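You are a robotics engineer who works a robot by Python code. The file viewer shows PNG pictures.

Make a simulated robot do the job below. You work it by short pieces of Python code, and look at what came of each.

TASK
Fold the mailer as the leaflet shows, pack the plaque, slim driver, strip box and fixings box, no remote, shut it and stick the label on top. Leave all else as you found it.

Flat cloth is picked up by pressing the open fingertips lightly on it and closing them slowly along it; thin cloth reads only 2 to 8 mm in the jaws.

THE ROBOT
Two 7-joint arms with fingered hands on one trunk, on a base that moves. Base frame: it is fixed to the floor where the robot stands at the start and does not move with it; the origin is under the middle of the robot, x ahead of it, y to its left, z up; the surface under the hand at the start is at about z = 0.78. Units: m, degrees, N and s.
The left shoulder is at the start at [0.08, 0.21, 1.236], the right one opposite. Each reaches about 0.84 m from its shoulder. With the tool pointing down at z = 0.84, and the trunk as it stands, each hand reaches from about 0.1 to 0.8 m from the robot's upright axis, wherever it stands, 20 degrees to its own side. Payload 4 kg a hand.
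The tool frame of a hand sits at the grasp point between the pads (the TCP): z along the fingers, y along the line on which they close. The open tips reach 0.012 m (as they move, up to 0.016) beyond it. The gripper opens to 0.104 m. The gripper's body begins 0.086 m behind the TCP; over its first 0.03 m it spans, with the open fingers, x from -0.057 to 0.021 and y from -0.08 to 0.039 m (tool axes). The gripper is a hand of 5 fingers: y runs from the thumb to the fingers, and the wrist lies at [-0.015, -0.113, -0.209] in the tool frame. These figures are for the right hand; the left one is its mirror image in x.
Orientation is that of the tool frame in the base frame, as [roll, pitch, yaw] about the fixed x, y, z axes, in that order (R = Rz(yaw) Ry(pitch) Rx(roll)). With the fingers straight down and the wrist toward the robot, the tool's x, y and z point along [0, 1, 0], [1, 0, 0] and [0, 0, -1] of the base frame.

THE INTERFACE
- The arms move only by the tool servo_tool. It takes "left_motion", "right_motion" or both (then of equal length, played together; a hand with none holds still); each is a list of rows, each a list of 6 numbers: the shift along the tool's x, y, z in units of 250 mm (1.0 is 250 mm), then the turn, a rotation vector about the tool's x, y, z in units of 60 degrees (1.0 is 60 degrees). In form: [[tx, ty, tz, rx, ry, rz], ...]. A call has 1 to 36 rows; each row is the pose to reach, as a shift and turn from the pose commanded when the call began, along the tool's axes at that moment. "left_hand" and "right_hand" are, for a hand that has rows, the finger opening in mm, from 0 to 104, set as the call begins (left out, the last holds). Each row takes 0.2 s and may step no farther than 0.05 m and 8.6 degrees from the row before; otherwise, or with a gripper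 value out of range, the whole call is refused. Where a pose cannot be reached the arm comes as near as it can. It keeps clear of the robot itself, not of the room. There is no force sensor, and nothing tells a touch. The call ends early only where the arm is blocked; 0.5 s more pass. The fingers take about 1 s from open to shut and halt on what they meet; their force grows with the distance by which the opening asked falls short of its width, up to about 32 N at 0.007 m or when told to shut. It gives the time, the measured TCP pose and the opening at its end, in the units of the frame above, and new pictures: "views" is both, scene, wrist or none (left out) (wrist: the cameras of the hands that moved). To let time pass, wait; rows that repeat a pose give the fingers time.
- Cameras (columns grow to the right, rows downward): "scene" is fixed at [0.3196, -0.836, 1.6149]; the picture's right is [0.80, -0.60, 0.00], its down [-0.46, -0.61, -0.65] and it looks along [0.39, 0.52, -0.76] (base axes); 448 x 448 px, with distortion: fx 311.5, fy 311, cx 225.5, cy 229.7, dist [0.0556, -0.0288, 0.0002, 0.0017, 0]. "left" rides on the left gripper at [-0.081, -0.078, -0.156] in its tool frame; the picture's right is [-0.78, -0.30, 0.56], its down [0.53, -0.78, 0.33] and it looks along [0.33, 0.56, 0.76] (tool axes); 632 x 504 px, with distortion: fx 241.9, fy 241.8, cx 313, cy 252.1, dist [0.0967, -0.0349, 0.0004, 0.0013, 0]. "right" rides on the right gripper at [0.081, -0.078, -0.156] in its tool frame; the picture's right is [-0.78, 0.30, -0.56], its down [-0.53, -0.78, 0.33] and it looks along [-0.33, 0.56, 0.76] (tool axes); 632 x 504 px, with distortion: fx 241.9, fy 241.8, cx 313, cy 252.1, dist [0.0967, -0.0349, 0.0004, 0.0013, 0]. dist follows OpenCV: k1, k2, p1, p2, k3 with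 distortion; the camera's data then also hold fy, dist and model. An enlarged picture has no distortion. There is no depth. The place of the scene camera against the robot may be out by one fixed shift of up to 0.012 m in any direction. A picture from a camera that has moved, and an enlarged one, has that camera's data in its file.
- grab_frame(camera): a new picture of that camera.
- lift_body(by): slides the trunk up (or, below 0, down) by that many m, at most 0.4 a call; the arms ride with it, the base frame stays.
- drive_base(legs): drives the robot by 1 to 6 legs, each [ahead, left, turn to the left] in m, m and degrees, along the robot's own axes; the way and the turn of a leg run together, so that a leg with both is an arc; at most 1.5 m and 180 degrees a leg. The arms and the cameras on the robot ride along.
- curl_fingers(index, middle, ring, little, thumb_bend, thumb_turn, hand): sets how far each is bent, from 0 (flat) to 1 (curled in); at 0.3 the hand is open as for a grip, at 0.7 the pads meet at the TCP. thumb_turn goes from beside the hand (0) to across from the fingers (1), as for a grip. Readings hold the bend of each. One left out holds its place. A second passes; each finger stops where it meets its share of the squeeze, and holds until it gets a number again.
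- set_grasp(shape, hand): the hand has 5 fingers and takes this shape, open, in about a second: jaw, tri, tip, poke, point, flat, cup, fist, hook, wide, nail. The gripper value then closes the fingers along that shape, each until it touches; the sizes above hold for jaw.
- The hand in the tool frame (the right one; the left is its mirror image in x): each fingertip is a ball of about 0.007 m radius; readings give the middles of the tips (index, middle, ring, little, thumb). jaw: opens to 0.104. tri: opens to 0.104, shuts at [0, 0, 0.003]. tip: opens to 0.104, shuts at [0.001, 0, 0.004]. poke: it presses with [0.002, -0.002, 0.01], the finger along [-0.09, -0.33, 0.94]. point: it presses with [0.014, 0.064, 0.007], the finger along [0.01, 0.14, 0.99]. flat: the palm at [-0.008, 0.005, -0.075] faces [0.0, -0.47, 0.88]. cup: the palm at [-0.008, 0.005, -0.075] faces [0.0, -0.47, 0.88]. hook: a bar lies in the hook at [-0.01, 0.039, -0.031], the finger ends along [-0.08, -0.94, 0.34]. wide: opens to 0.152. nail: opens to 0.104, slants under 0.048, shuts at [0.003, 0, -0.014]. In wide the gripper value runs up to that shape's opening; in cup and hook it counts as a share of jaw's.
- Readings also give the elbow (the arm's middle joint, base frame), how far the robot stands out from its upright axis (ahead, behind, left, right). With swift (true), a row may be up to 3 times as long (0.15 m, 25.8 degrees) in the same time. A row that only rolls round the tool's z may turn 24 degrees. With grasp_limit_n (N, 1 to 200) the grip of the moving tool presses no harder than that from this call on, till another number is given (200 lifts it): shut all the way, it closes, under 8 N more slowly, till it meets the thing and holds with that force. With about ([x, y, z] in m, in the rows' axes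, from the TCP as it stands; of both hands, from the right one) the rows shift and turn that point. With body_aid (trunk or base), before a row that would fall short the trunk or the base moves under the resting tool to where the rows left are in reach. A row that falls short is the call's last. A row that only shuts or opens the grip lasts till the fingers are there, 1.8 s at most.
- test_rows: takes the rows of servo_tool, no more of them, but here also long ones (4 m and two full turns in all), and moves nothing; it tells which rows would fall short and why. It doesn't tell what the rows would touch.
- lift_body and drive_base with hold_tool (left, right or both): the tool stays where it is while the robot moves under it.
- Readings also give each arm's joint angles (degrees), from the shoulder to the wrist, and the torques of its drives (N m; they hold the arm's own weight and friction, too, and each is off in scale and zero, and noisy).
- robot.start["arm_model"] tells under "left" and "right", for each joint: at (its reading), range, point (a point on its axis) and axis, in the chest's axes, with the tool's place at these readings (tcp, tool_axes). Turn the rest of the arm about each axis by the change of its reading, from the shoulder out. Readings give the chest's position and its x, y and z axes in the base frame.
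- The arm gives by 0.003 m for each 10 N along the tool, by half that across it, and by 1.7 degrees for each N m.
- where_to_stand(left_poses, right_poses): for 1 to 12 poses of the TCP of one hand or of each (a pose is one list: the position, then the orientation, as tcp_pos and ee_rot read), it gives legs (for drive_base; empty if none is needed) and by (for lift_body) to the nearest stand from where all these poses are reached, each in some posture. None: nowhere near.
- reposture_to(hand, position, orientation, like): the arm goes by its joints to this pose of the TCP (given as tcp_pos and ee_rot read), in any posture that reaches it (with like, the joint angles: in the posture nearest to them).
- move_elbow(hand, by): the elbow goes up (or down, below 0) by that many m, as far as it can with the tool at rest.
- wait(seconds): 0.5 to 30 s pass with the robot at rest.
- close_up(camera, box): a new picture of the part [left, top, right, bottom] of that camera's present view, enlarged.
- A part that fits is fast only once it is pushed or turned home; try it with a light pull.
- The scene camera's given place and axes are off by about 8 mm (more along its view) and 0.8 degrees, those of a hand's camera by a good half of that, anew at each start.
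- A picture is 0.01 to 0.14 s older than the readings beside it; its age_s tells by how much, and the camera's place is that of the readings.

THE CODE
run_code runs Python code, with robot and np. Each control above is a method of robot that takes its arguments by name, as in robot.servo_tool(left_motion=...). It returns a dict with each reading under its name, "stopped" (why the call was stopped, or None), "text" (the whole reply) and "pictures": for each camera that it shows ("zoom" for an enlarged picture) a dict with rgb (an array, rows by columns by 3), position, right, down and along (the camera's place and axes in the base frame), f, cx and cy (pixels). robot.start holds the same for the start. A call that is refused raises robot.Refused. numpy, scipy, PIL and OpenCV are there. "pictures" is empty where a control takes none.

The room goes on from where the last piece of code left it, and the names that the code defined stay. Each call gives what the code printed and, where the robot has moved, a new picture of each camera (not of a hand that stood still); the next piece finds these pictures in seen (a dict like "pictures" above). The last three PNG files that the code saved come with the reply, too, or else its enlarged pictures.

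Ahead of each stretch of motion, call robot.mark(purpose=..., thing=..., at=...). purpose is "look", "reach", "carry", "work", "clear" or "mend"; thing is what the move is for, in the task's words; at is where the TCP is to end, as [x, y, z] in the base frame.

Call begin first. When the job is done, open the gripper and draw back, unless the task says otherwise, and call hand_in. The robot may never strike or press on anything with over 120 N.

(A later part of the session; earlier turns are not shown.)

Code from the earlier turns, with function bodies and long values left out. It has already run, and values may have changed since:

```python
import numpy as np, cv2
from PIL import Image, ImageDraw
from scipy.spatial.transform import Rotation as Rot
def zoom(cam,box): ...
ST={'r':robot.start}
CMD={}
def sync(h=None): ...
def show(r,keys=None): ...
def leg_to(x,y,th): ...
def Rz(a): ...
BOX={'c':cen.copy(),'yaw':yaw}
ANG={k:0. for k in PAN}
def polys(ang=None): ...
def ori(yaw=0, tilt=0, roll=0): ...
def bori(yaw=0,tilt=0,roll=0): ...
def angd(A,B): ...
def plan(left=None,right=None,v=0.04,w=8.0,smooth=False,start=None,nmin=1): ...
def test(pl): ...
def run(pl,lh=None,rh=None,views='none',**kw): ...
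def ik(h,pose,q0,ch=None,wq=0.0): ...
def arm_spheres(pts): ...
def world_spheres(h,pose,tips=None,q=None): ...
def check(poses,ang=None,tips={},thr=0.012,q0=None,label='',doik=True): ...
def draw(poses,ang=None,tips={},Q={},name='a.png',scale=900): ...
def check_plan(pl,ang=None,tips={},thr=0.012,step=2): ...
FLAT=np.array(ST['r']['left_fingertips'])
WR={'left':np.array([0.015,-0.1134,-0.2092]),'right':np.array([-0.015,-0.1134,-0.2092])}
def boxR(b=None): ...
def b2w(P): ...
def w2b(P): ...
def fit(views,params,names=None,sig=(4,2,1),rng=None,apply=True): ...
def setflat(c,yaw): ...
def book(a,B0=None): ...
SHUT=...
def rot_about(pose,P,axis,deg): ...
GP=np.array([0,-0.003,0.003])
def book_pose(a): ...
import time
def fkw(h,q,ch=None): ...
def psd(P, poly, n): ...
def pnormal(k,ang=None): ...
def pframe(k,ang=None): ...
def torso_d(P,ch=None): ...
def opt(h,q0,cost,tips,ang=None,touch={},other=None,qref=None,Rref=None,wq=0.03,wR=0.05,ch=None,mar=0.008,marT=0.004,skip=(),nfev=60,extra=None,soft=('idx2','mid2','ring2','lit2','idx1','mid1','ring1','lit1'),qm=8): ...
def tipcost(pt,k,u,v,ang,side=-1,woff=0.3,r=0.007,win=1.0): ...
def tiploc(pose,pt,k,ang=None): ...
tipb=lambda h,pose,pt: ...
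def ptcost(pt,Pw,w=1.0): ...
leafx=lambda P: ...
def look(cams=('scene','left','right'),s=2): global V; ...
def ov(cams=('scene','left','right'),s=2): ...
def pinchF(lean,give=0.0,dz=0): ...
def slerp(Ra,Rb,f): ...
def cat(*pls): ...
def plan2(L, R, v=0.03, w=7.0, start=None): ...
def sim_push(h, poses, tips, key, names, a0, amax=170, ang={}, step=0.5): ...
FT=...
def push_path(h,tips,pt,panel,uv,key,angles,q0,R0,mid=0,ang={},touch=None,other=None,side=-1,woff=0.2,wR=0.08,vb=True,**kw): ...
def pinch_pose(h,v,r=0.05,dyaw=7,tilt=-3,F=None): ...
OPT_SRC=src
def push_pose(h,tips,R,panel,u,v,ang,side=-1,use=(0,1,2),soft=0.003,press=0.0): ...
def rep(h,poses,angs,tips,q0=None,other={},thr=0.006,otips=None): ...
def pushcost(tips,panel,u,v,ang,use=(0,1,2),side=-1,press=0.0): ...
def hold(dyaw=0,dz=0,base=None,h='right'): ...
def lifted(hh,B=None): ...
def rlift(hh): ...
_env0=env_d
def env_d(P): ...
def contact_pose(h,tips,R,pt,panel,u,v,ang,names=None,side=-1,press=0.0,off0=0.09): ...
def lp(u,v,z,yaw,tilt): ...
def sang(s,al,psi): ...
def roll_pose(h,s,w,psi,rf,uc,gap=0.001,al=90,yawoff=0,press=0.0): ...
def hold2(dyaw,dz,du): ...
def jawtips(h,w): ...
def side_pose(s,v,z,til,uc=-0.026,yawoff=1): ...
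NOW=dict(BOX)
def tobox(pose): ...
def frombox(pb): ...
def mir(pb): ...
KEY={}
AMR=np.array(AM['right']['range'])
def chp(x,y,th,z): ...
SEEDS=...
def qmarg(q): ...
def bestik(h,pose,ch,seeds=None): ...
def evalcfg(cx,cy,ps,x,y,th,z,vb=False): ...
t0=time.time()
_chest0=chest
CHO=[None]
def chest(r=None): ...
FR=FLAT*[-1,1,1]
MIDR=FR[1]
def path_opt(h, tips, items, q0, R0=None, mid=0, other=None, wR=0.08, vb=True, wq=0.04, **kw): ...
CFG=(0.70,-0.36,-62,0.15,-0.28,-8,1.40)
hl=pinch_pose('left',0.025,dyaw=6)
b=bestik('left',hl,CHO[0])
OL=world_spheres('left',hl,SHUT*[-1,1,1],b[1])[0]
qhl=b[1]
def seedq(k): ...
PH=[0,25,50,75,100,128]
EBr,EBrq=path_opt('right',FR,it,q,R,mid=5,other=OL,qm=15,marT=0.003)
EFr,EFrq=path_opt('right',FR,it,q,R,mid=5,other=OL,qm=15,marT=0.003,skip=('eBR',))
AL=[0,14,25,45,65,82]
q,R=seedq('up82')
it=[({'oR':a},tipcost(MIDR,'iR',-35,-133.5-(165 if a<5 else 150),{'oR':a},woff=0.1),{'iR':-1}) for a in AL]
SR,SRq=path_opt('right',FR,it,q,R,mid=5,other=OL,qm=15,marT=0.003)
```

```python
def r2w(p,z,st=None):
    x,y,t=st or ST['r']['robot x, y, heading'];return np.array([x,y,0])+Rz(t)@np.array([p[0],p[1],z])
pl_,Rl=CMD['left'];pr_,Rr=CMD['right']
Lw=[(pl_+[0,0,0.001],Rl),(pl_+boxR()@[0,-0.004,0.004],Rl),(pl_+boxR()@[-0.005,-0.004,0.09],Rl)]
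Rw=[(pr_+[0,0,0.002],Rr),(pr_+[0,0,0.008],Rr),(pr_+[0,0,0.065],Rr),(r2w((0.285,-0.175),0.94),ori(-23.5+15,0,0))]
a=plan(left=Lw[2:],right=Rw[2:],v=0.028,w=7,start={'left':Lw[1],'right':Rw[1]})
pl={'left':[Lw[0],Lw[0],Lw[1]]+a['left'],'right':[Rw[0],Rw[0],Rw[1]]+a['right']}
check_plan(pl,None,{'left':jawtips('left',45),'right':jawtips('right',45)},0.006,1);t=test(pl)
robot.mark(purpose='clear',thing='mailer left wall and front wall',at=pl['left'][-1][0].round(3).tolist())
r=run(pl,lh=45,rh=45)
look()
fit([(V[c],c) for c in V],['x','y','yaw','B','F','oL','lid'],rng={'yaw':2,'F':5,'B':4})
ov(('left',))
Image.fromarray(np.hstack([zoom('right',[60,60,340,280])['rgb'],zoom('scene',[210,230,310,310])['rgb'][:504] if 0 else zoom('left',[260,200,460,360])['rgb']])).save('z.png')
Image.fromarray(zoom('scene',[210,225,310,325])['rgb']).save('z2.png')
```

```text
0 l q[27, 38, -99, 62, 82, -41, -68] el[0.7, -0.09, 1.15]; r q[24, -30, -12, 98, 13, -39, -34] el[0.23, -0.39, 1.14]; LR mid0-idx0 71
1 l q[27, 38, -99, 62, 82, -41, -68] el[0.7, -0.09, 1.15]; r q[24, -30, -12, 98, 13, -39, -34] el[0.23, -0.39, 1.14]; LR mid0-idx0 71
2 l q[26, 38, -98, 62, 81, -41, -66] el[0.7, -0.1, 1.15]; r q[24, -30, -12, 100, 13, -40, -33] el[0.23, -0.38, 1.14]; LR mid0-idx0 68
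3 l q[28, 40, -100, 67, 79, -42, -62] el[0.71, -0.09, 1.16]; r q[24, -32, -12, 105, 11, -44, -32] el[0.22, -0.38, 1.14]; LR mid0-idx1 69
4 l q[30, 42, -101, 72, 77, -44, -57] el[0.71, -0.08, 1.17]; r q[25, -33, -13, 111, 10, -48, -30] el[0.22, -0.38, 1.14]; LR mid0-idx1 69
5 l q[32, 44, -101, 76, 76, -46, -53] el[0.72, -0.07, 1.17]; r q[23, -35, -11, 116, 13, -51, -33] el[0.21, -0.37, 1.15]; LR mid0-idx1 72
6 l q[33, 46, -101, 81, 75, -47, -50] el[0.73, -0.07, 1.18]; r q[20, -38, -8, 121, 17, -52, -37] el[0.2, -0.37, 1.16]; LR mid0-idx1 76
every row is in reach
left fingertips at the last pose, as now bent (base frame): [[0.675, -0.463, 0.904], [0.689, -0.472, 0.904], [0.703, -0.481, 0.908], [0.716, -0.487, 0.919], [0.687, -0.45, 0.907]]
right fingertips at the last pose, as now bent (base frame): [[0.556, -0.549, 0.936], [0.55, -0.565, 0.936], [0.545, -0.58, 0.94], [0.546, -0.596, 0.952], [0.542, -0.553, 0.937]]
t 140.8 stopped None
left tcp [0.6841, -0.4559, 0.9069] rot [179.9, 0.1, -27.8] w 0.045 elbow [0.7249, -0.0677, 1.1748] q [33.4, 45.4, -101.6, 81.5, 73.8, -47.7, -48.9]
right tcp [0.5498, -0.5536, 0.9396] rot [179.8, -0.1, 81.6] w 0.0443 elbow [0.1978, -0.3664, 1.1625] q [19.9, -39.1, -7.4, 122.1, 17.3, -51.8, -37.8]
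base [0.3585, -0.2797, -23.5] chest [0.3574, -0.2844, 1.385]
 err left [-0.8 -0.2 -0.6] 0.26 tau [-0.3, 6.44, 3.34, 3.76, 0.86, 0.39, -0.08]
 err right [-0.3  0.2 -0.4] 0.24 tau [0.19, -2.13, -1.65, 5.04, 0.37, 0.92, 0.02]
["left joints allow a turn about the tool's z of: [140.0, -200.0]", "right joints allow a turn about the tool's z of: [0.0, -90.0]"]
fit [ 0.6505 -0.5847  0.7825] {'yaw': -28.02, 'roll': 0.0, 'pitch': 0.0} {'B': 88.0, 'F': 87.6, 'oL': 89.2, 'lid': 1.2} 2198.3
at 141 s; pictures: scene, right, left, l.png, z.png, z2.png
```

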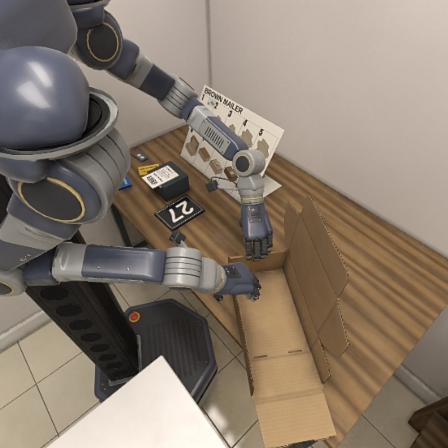

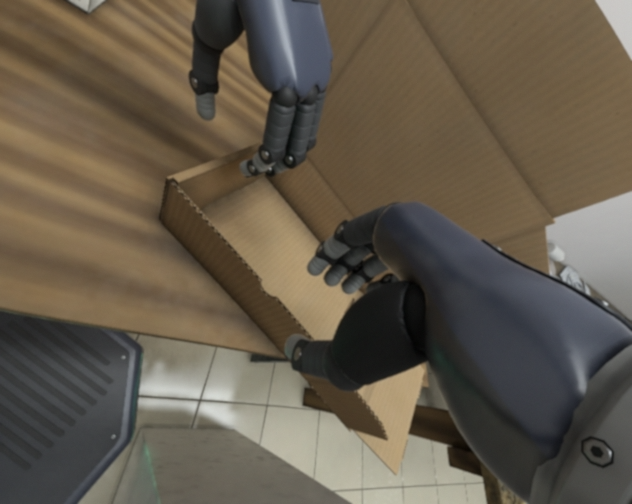

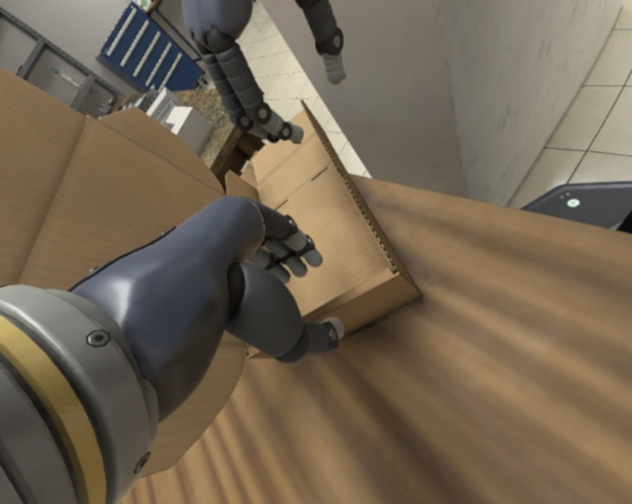

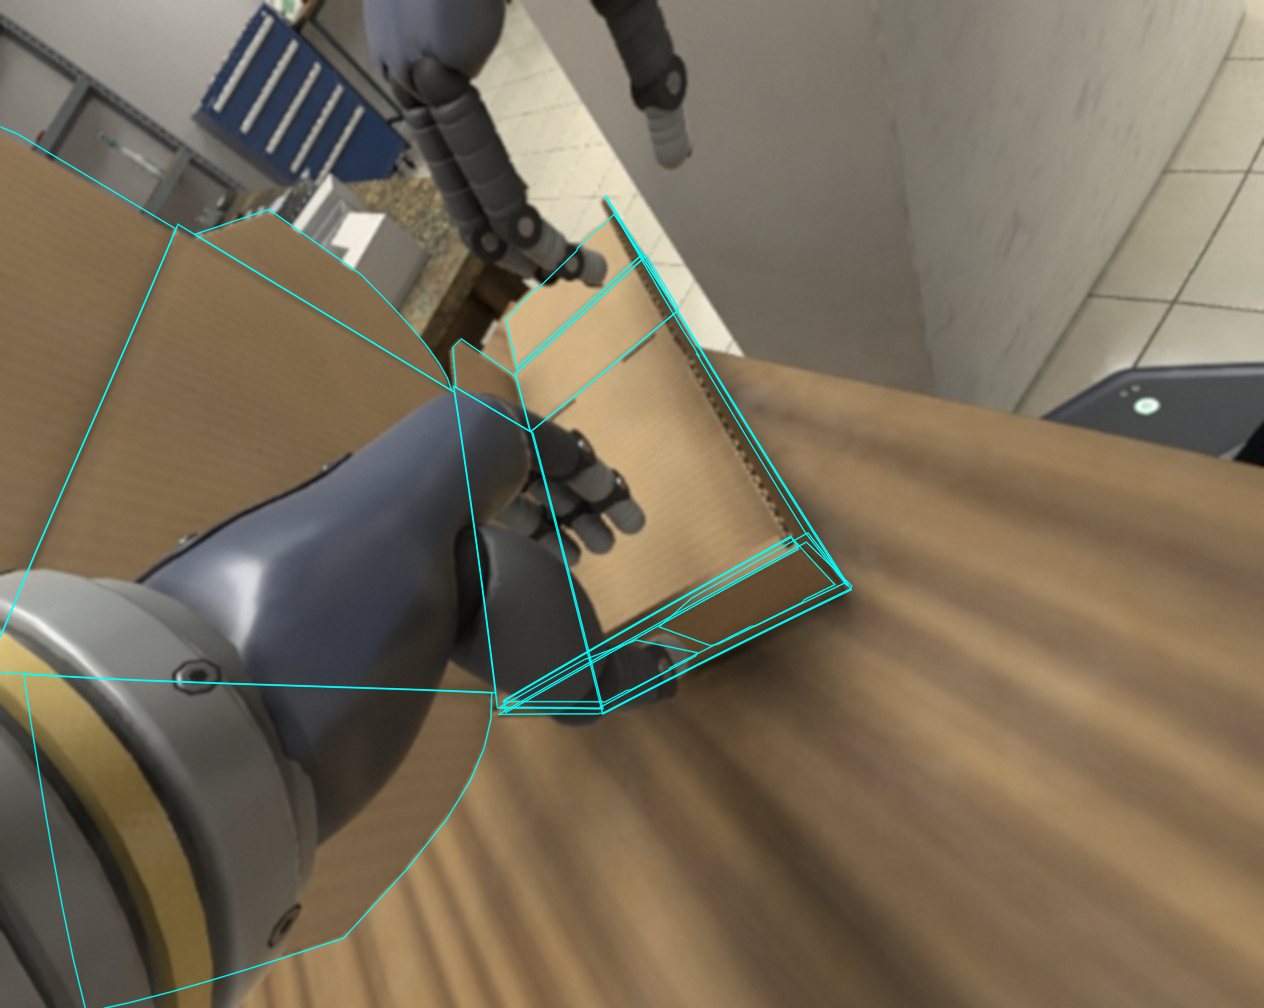

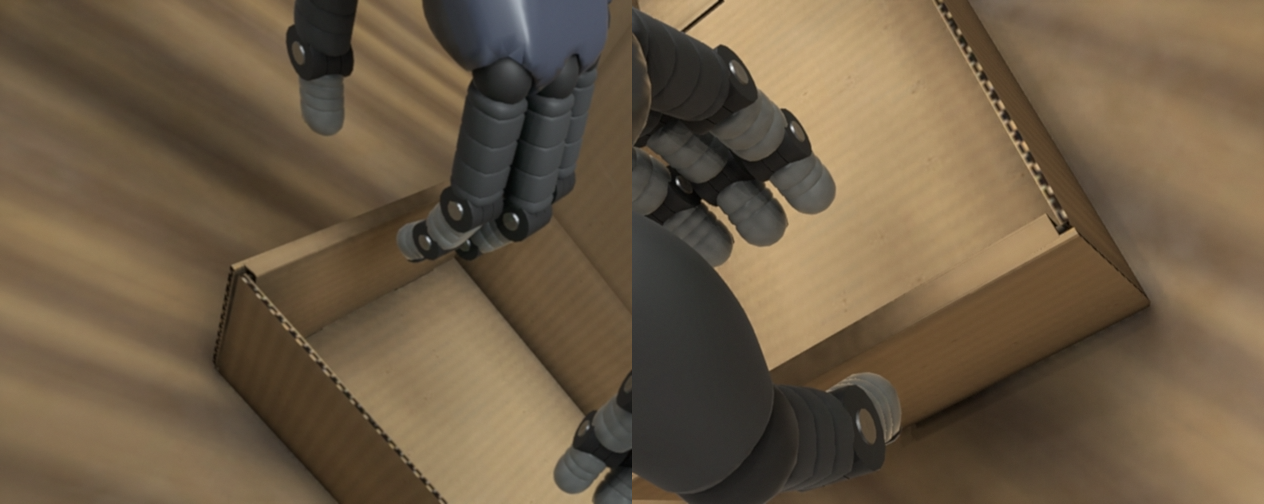

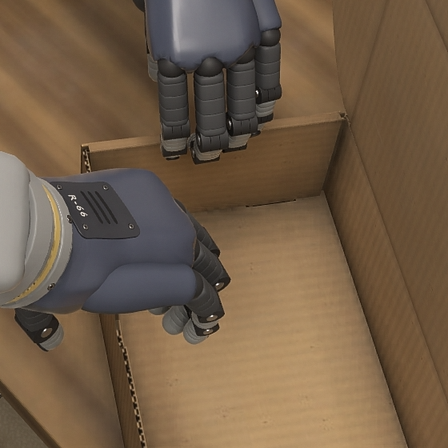

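```python
ANG.update(sang(1,89.5,180))
lg=leg_to(0.15,-0.278,-8);print(lg)
robot.mark(purpose='reach',thing='mailer front wall, to turn the box',at=[0.59,-0.52,0.835])
r=robot.drive_base(legs=[lg]);show(r);sync()
look()
fit([(V[c],c) for c in V],['x','y','yaw','B','F'],rng={'yaw':2,'x':6,'y':6})
ov()
```

```text
[-0.2017480027498254, -0.05512710787907958, 15.5]
t 142.6 stopped None
left tcp [0.5154, -0.3589, 0.905] rot [180.0, 0.2, -12.0] w 0.045 elbow [0.4473, 0.0244, 1.1758] q [33.3, 45.4, -101.5, 81.4, 73.9, -47.7, -49.0]
right tcp [0.4122, -0.4902, 0.9397] rot [180.0, -0.1, 97.2] w 0.0443 elbow [0.0193, -0.405, 1.1618] q [19.9, -39.0, -7.4, 122.1, 17.3, -51.8, -37.7]
base [0.1504, -0.2828, -8.2] chest [0.1567, -0.2807, 1.3838]
fit [ 0.6494 -0.5847  0.7825] {'yaw': -27.81, 'roll': 0.0, 'pitch': 0.0} {'B': 87.9, 'F': 88.7} 2092.8
at 143 s; pictures: scene, right, left, s.png, l.png, r.png
```

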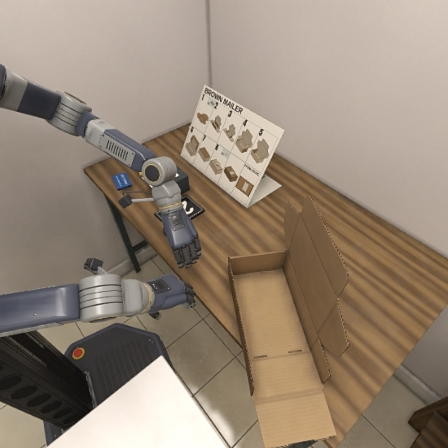

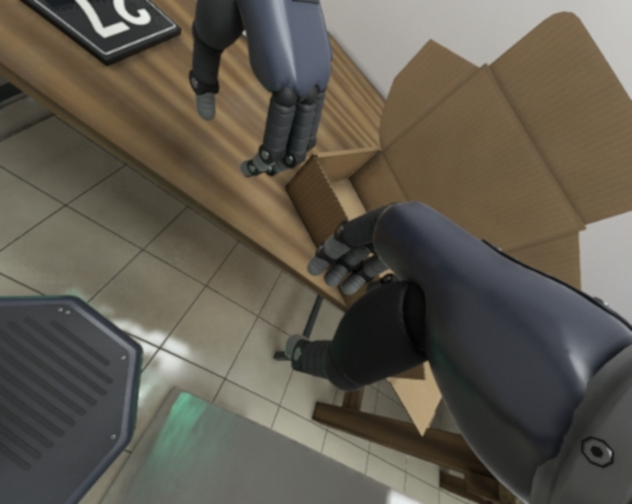

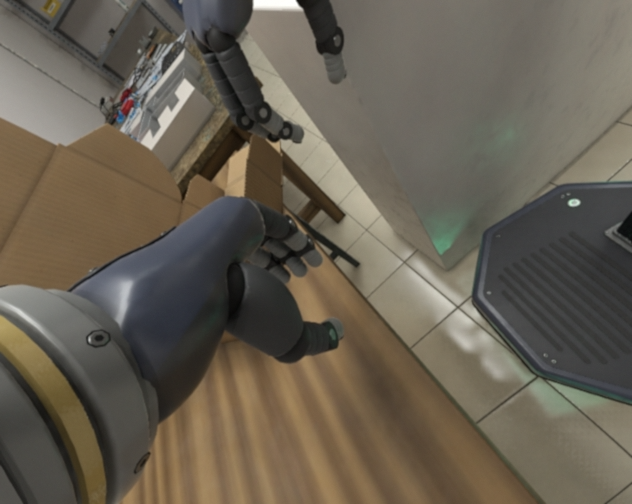

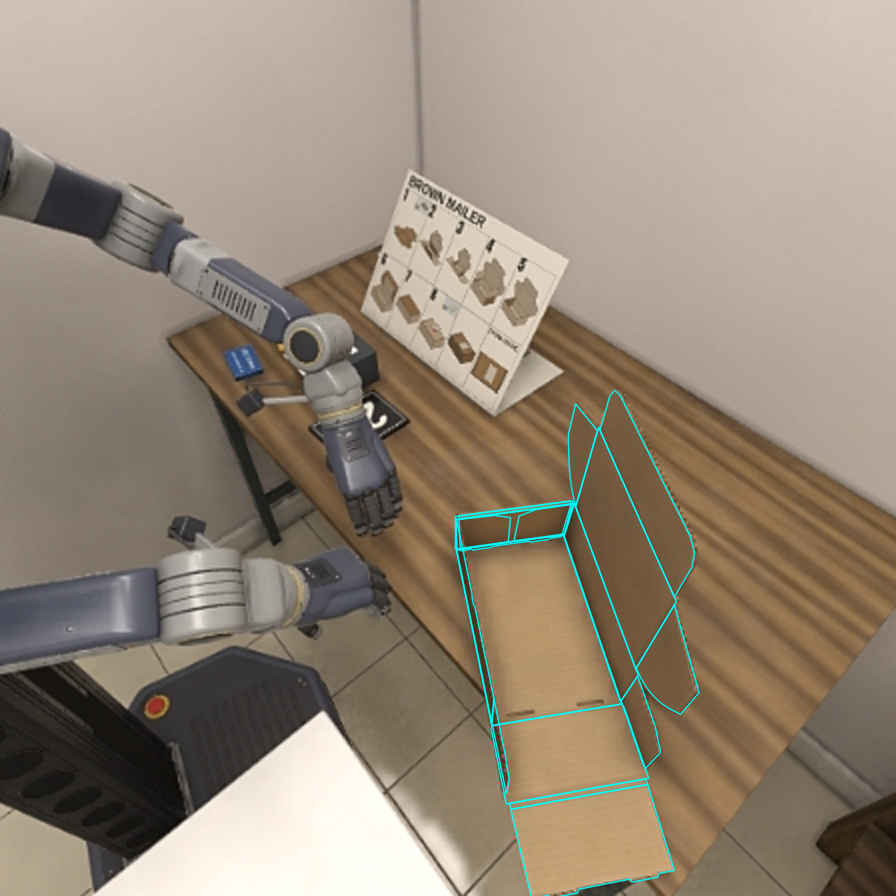

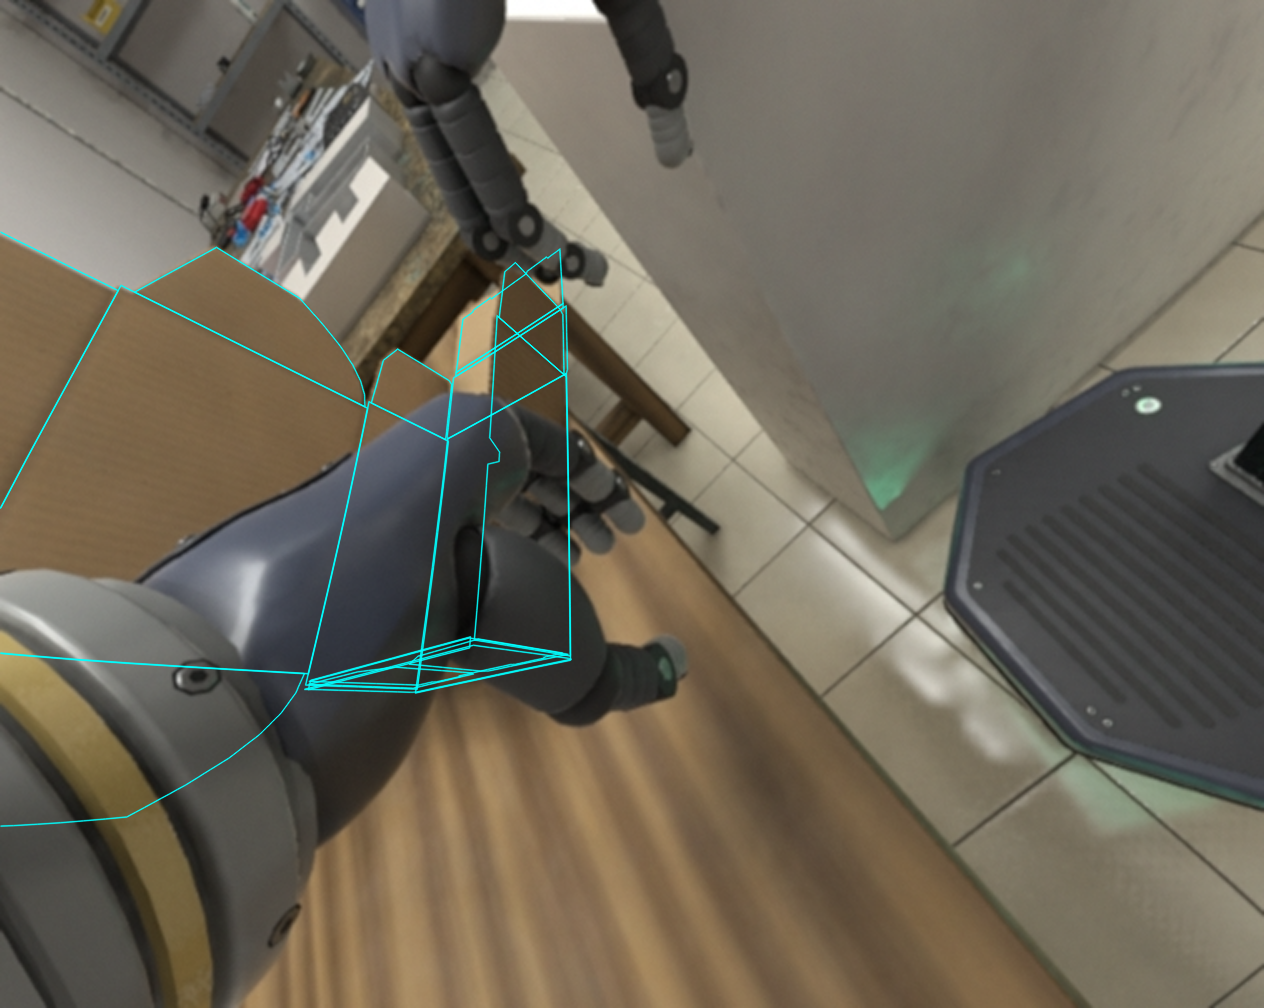

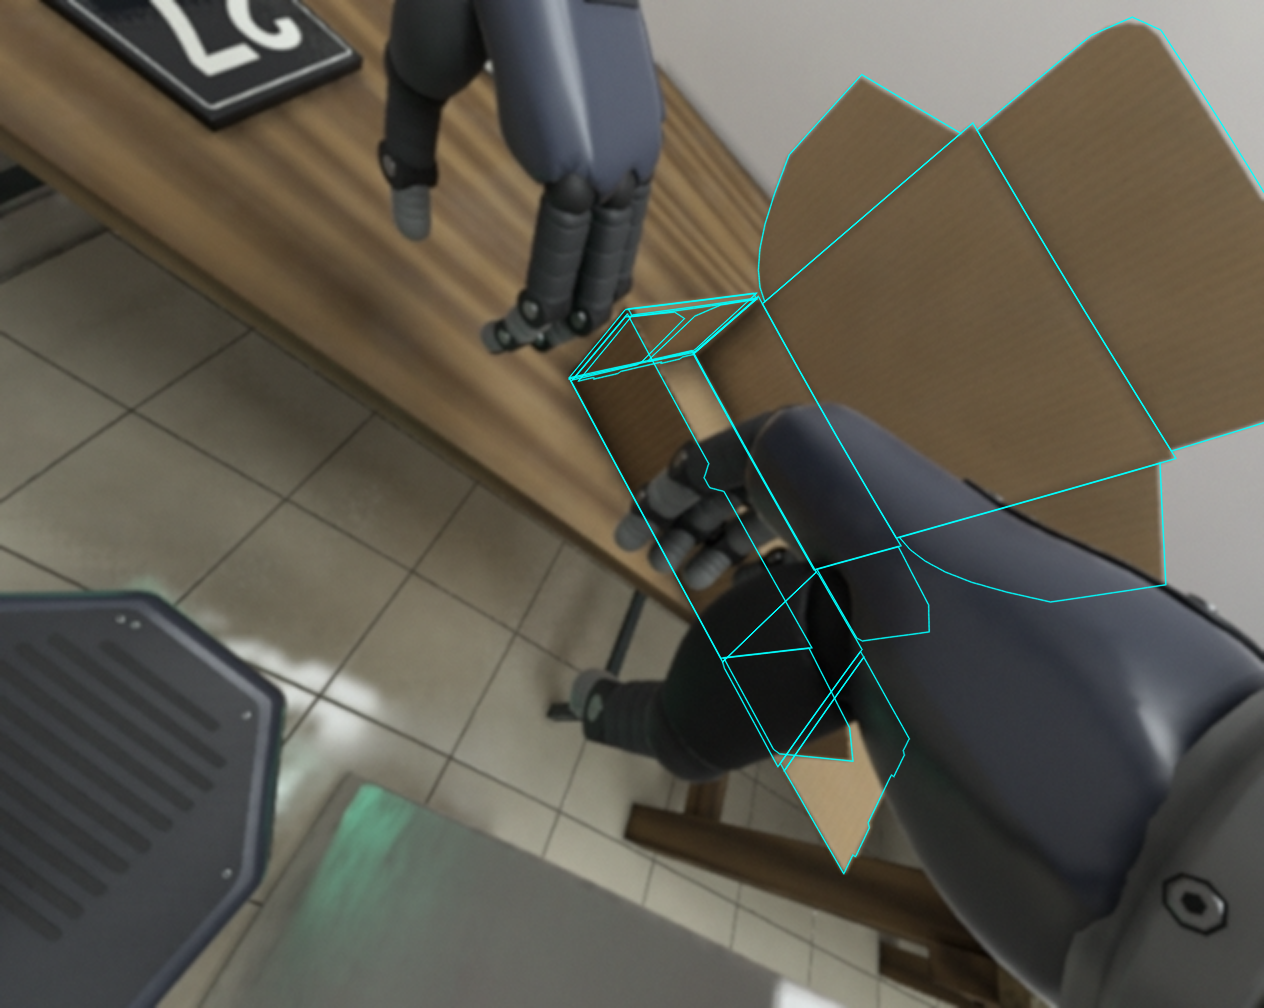

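```python
NOW=dict(BOX);NOW['c']=BOX['c'].copy();ANG.update(F=88,B=88)
TGT=((0.70,-0.36),-62)
setflat(*TGT);hl1=pinch_pose('left',0.025,dyaw=6);ql1,e,_=ik('left',hl1,[20,35,-40,50,20,-50,-40]);OL=world_spheres('left',hl1,SHUT*[-1,1,1],ql1)[0]
q,R=seedq('eB0') if 0 else (bestik('right',frombox(mir(KEY['eB0'])),chest())[1],frombox(mir(KEY['eB0']))[1]);print(q.round())
q,pe0,c=opt('right',q,pushcost(FR,'eBR',120,-190,{'eBR':0},press=-0.012),FR,{'eBR':0},other=OL,Rref=bori(70,0,0),wR=0.04,wq=0.0,qm=18,marT=0.004)
print(c,q.round(),pe0[0].round(3),(pe0[0]+pe0[1]@WR['right']).round(3),Rot.from_matrix(pe0[1]).as_euler('xyz',degrees=True).round(),[tiploc(pe0,FR[i],'eBR').round().tolist() for i in range(5)]);qe0=q
draw({'left':hl1,'right':pe0},None,{'left':SHUT*[-1,1,1],'right':FR},{'left':ql1,'right':q},'p0.png',scale=500)
check({'right':pe0},None,{'right':FR},0.02,{'right':q})
BOX.update(NOW)
```

```text
[  13.   20.   17.   56.   24.  -77. -136.]
2.7226985905511056 [  14.   22.   25.   50.   24.  -79. -119.] [ 0.554 -0.637  0.801] [ 0.509 -0.725  1.018] [-176.    5.  156.] [[120.0, -191.0, -20.0], [120.0, -169.0, -30.0], [129.0, -161.0, -52.0], [142.0, -168.0, -83.0], [146.0, -240.0, -16.0]]
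 r q[14, 22, 25, 50, 24, -79, -119] el[0.3, -0.53, 1.1]; r.idx2-eBR 13
at 143 s; pictures: p0.png
```

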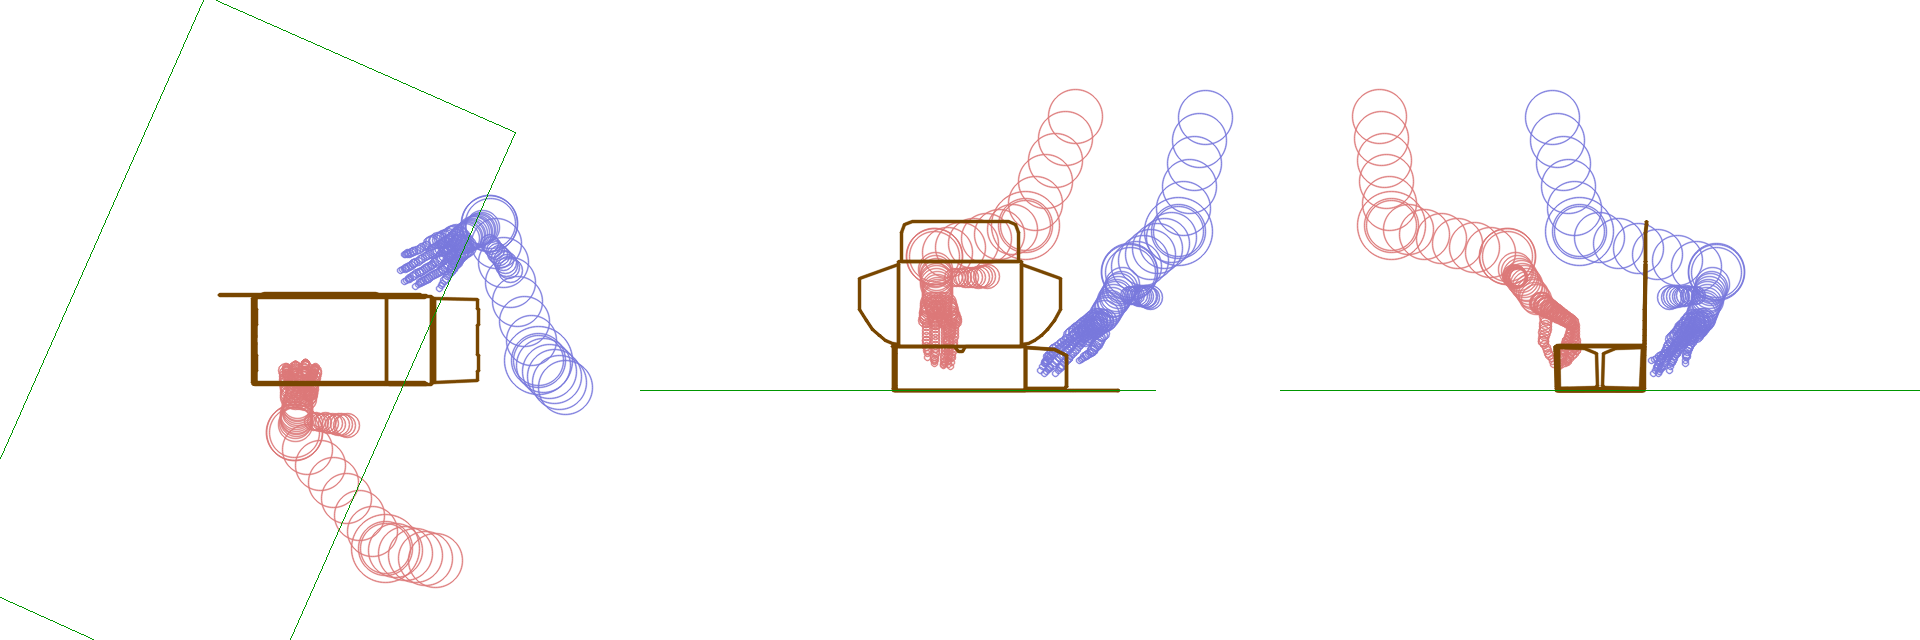

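```python
def box_env(ang=None):
    P=np.vstack([np.linspace(a,b,8) for poly in polys(ang).values() for a,b in zip(poly,np.roll(poly,-1,0))])
    return {k:round(float(d.min()),3) for k,d in env_d(P).items() if k!='table' and d.min()<0.08}
BP=[((0.665,-0.545),-31),((0.70,-0.48),-39),((0.712,-0.42),-50),((0.70,-0.362),-62)]
wait=(np.array([0.40,-0.68,1.045]),ori(38,0,0))
hl0=pinch_pose('left',0.025,dyaw=6)
pre=(hl0[0]+[0,0,0.06],hl0[1])
pl=plan(left=[(0.35*CMD['left'][0]+0.65*pre[0]+[0,0,0.012],slerp(CMD['left'][1],pre[1],0.75)),pre,(hl0[0],hl0[1],0.025)],right=[(np.array([0.41,-0.56,1.02]),ori(20,0,0)),wait],v=0.035,w=7.5)
n=len(pl['left']);pr2=plan(right=[(np.array([0.41,-0.56,1.02]),ori(20,0,0)),wait],v=0.035,w=7.5)['right'];pl['right']=pr2+[pr2[-1]]*(n-len(pr2));print(n,len(pr2))
Q=check_plan(pl,None,{'left':jawtips('left',45),'right':jawtips('right',45)},0.015,1);t=test(pl)
TOW=[]
for c,y in BP:
    for dy in (-8,8):
        setflat(c,y);p=pinch_pose('left',0.025,dyaw=6);Pp=b2w([-0.0865,0.025,0]);setflat((Pp+Rz(y+dy)@[0.0865,-0.025,0])[:2],y+dy);print(y+dy,box_env(),end=' ')
        Q=check({'left':p,'right':wait},None,{'left':SHUT*[-1,1,1],'right':FR},0.03,Q,'') if dy<0 else (print() or Q)
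    TOW.append(p)
BOX.update(NOW)
```

```text
12 7
0 l q[31, 45, -100, 81, 68, -45, -38] el[0.45, 0.02, 1.17]; r q[17, -35, 0, 126, 24, -62, -43] el[0.03, -0.42, 1.15]; LR idx0-idx1 92
1 l q[28, 44, -99, 81, 60, -43, -25] el[0.45, 0.01, 1.17]; r q[16, -30, 8, 128, 31, -73, -48] el[0.05, -0.43, 1.13]; LR idx0-idx1 106
2 l q[25, 42, -96, 81, 51, -43, -13] el[0.45, -0.01, 1.16]; r q[15, -23, 16, 130, 37, -85, -52] el[0.08, -0.44, 1.12]; LR palm-idx1 119
3 l q[21, 40, -93, 80, 42, -45, -1] el[0.45, -0.02, 1.16]; r q[15, -15, 25, 127, 41, -96, -60] el[0.12, -0.45, 1.1]; LR palm-idx1 138
4 l q[16, 39, -88, 78, 34, -47, 10] el[0.45, -0.04, 1.15]; r q[16, -6, 33, 122, 42, -108, -68] el[0.16, -0.47, 1.09]; LR palm-mid1 158
5 l q[10, 38, -84, 76, 27, -49, 20] el[0.44, -0.06, 1.14]; r q[85, 4, -31, 116, 44, -115, -74] el[0.19, -0.5, 1.08]; LR cam-idx0 160
6 l q[4, 38, -79, 73, 21, -52, 30] el[0.44, -0.08, 1.14]; r q[96, 15, -44, 109, 53, -115, -74] el[0.17, -0.56, 1.09]; LR cam-idx0 160
7 l q[-5, 40, -74, 66, 16, -53, 41] el[0.45, -0.11, 1.15]; r q[96, 15, -44, 109, 53, -115, -74] el[0.17, -0.56, 1.09]; LR cam-idx0 123
8 l q[-15, 43, -70, 57, 14, -54, 50] el[0.45, -0.14, 1.16]; r q[96, 15, -44, 109, 53, -115, -74] el[0.17, -0.56, 1.09]; LR cam-idx0 88
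9 l q[-21, 44, -68, 50, 13, -52, 55] el[0.45, -0.17, 1.16]; r q[96, 15, -44, 109, 53, -115, -74] el[0.17, -0.56, 1.09]; LR cam-mid0 74
10 l q[-23, 44, -68, 44, 13, -47, 57] el[0.44, -0.17, 1.16]; r q[96, 15, -44, 109, 53, -115, -74] el[0.17, -0.56, 1.09]; LR cam-idx1 80
11 l q[-26, 44, -67, 38, 13, -42, 58] el[0.44, -0.18, 1.16]; r q[96, 15, -44, 109, 53, -115, -74] el[0.17, -0.56, 1.09]; LR cam-idx1 87
every row is in reach
left fingertips at the last pose, as now bent (base frame): [[0.605, -0.544, 0.831], [0.614, -0.53, 0.831], [0.624, -0.518, 0.835], [0.635, -0.507, 0.847], [0.559, -0.507, 0.835]]
right fingertips at the last pose, as now bent (base frame): [[0.417, -0.656, 1.041], [0.428, -0.671, 1.042], [0.438, -0.683, 1.046], [0.449, -0.694, 1.058], [0.373, -0.699, 1.042]]
-39 {'cab': 0.038}  l q[-14, 40, -70, 46, 14, -41, 48] el[0.44, -0.14, 1.15]; l.ring2-F -4; r q[96, 15, -44, 109, 53, -115, -74] el[0.17, -0.56, 1.09]; LR cam-idx2 94
-23 {} 
-47 {'cab': 0.055}  l q[5, 39, -76, 51, 28, -36, 21] el[0.45, -0.08, 1.15]; l.ring2-F -4; r q[96, 15, -44, 109, 53, -115, -74] el[0.17, -0.56, 1.09]; LR cam-idx2 185
-31 {} 
-58 {'cab': 0.074}  l q[19, 42, -84, 52, 55, -32, -13] el[0.46, -0.03, 1.16]; l.ring2-F -4; r q[96, 15, -44, 109, 53, -115, -74] el[0.17, -0.56, 1.09]; LR cam-idx2 278
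-42 {} 
-70 {'leaf': 0.078}  l q[29, 44, -87, 51, 77, -38, -48] el[0.45, 0.01, 1.17]; l.ring2-F -4; r q[96, 15, -44, 109, 53, -115, -74] el[0.17, -0.56, 1.09]; LR arm-arm 348
-54 {'leaf': 0.06, 'plaque': 0.055}
at 143 s; pictures: scene
```

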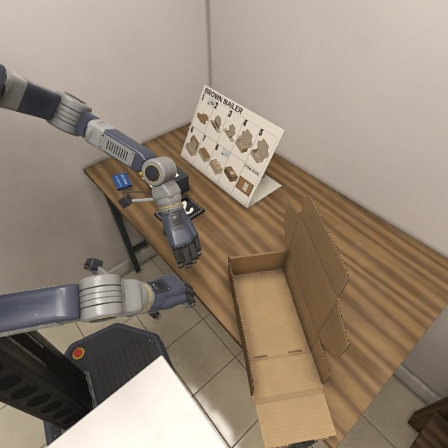

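```python
wait=(np.array([0.435,-0.66,0.955]),ori(36,8,0))
Rw=[(np.array([0.437,-0.57,0.955]),ori(20,4,0)),wait]
pr2=plan(right=Rw,v=0.035,w=7.5)['right'];pl['right']=pr2+[pr2[-1]]*(n-len(pr2))
Q=check_plan(pl,None,{'left':jawtips('left',45),'right':jawtips('right',45)},0.035,1);t=test(pl)
for (c,y),p in zip(BP,TOW):
    setflat(c,y-6);Q=check({'left':p,'right':wait},None,{'left':SHUT*[-1,1,1],'right':jawtips('right',45)},0.035,Q,'')
BOX.update(NOW)
```

```text
0 l q[31, 45, -100, 81, 68, -45, -38] el[0.45, 0.02, 1.17]; r q[15, -32, 4, 121, 30, -60, -47] el[0.04, -0.43, 1.14]; LR mid0-idx1 91
1 l q[28, 44, -99, 81, 60, -43, -25] el[0.45, 0.01, 1.17]; r q[13, -25, 15, 117, 39, -69, -57] el[0.07, -0.44, 1.12]; LR idx0-idx1 106
2 l q[25, 42, -96, 81, 51, -43, -13] el[0.45, -0.01, 1.16]; r q[12, -17, 25, 112, 46, -79, -68] el[0.1, -0.46, 1.1]; LR idx0-idx1 124
3 l q[21, 40, -93, 80, 42, -45, -1] el[0.45, -0.02, 1.16]; r q[12, -8, 35, 105, 48, -92, -80] el[0.15, -0.47, 1.09]; r.th0-cab 34; LR idx0-idx1 147
4 l q[16, 39, -88, 78, 34, -47, 10] el[0.45, -0.04, 1.15]; r q[14, 3, 43, 96, 44, -104, -92] el[0.21, -0.49, 1.08]; r.th0-cab 32; LR cam-arm 154
5 l q[10, 38, -84, 76, 27, -49, 20] el[0.44, -0.06, 1.14]; r q[14, 3, 43, 96, 44, -104, -92] el[0.21, -0.49, 1.08]; r.th0-cab 32; LR cam-arm 147
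6 l q[4, 38, -79, 73, 21, -52, 30] el[0.44, -0.08, 1.14]; l.mid2-F 31; r q[14, 3, 43, 96, 44, -104, -92] el[0.21, -0.49, 1.08]; r.th0-cab 32; LR cam-arm 146
7 l q[-5, 40, -74, 66, 16, -53, 41] el[0.45, -0.11, 1.15]; l.mid2-F 22; r q[14, 3, 43, 96, 44, -104, -92] el[0.21, -0.49, 1.08]; r.th0-cab 32; LR cam-palm 119
8 l q[-15, 43, -70, 57, 14, -54, 50] el[0.45, -0.14, 1.16]; l.idx2-F 24; r q[14, 3, 43, 96, 44, -104, -92] el[0.21, -0.49, 1.08]; r.th0-cab 32; LR cam-idx0 81
9 l q[-21, 44, -68, 50, 13, -52, 55] el[0.45, -0.17, 1.16]; l.th1-F 22; r q[14, 3, 43, 96, 44, -104, -92] el[0.21, -0.49, 1.08]; r.th0-cab 32; LR cam-idx0 60
10 l q[-23, 44, -68, 44, 13, -47, 57] el[0.44, -0.17, 1.16]; l.th1-F 20; r q[14, 3, 43, 96, 44, -104, -92] el[0.21, -0.49, 1.08]; r.th0-cab 32; LR cam-idx0 53
11 l q[-26, 44, -67, 38, 13, -42, 58] el[0.44, -0.18, 1.16]; l.th1-F 21; r q[14, 3, 43, 96, 44, -104, -92] el[0.21, -0.49, 1.08]; r.th0-cab 32; LR cam-idx0 47
every row is in reach
left fingertips at the last pose, as now bent (base frame): [[0.605, -0.544, 0.831], [0.614, -0.53, 0.831], [0.624, -0.518, 0.835], [0.635, -0.507, 0.847], [0.559, -0.507, 0.835]]
right fingertips at the last pose, as now bent (base frame): [[0.453, -0.637, 0.956], [0.464, -0.652, 0.956], [0.473, -0.665, 0.96], [0.482, -0.677, 0.972], [0.408, -0.677, 0.948]]
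 l q[-14, 40, -70, 46, 14, -41, 48] el[0.44, -0.14, 1.15]; l.ring2-F -6; r q[14, 3, 43, 96, 44, -104, -92] el[0.21, -0.49, 1.08]; r.th0-cab 32; LR cam-idx0 99
 l q[5, 39, -76, 51, 28, -36, 21] el[0.45, -0.08, 1.15]; l.ring2-F -6; r q[14, 3, 43, 96, 44, -104, -92] el[0.21, -0.49, 1.08]; r.th0-cab 32; LR cam-idx0 196
 l q[19, 42, -84, 52, 55, -32, -13] el[0.46, -0.03, 1.16]; l.ring2-F -6; r q[14, 3, 43, 96, 44, -104, -92] el[0.21, -0.49, 1.08]; r.th0-cab 32; LR cam-idx0 291
 l q[29, 44, -87, 51, 77, -38, -48] el[0.45, 0.01, 1.17]; l.ring2-F -6; r q[14, 3, 43, 96, 44, -104, -92] el[0.21, -0.49, 1.08]; r.th0-cab 32; LR arm-arm 333
at 143 s; pictures: scene
```

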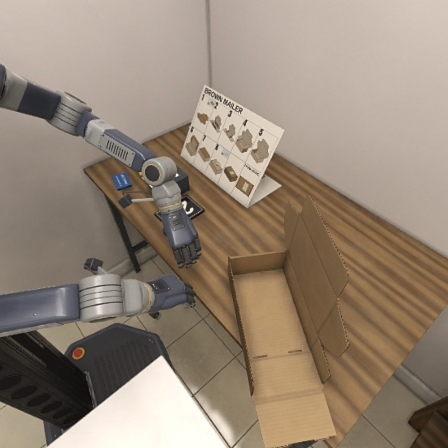

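```python
wait=(np.array([0.443,-0.66,0.955]),ori(36,10,0));Rw=[(np.array([0.44,-0.57,0.955]),ori(20,5,0)),wait]
pr2=plan(right=Rw,v=0.03,w=7.5)['right'];pl['right']=pr2+[pr2[-1]]*(n-len(pr2))
r=run(pl)
look()
fit([(V[c],c) for c in V],['x','y','yaw','B','F'],rng={'yaw':2,'x':6,'y':6})
ov(('scene','left'))
print(tiploc(CMD['left'],GP,'F'))
```

```text
t 146.1 stopped None
left tcp [0.5843, -0.5226, 0.8385] rot [-177.1, -0.1, 56.0] w 0.0449 elbow [0.4374, -0.18, 1.1623] q [-25.3, 43.1, -66.9, 39.2, 12.0, -43.1, 57.5]
right tcp [0.4395, -0.6608, 0.9559] rot [169.8, 0.0, 126.1] w 0.0443 elbow [0.2036, -0.4897, 1.084] q [18.0, 3.2, 39.3, 94.8, 45.7, -103.4, -92.7]
base [0.1499, -0.2828, -8.2] chest [0.1522, -0.2832, 1.3843]
 err left [-1.3  0.5  3.9] 0.23 tau [-0.23, 11.95, 1.8, 3.76, -0.6, 0.27, -0.01]
 err right [-3.5 -0.8  0.9] 0.22 tau [-0.79, 2.95, -1.04, 4.4, 1.03, 0.03, 0.02]
["left joints allow a turn about the tool's z of: [30.0, -40.0]", "right joints allow a turn about the tool's z of: [170.0, -20.0]"]
fit [ 0.649  -0.585   0.7825] {'yaw': -27.84, 'roll': 0.0, 'pitch': 0.0} {'B': 88.0, 'F': 90.6} 2074.9
[-136.4   25.4   -2.9]
at 146 s; pictures: scene, right, left, s.png, l.png
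```

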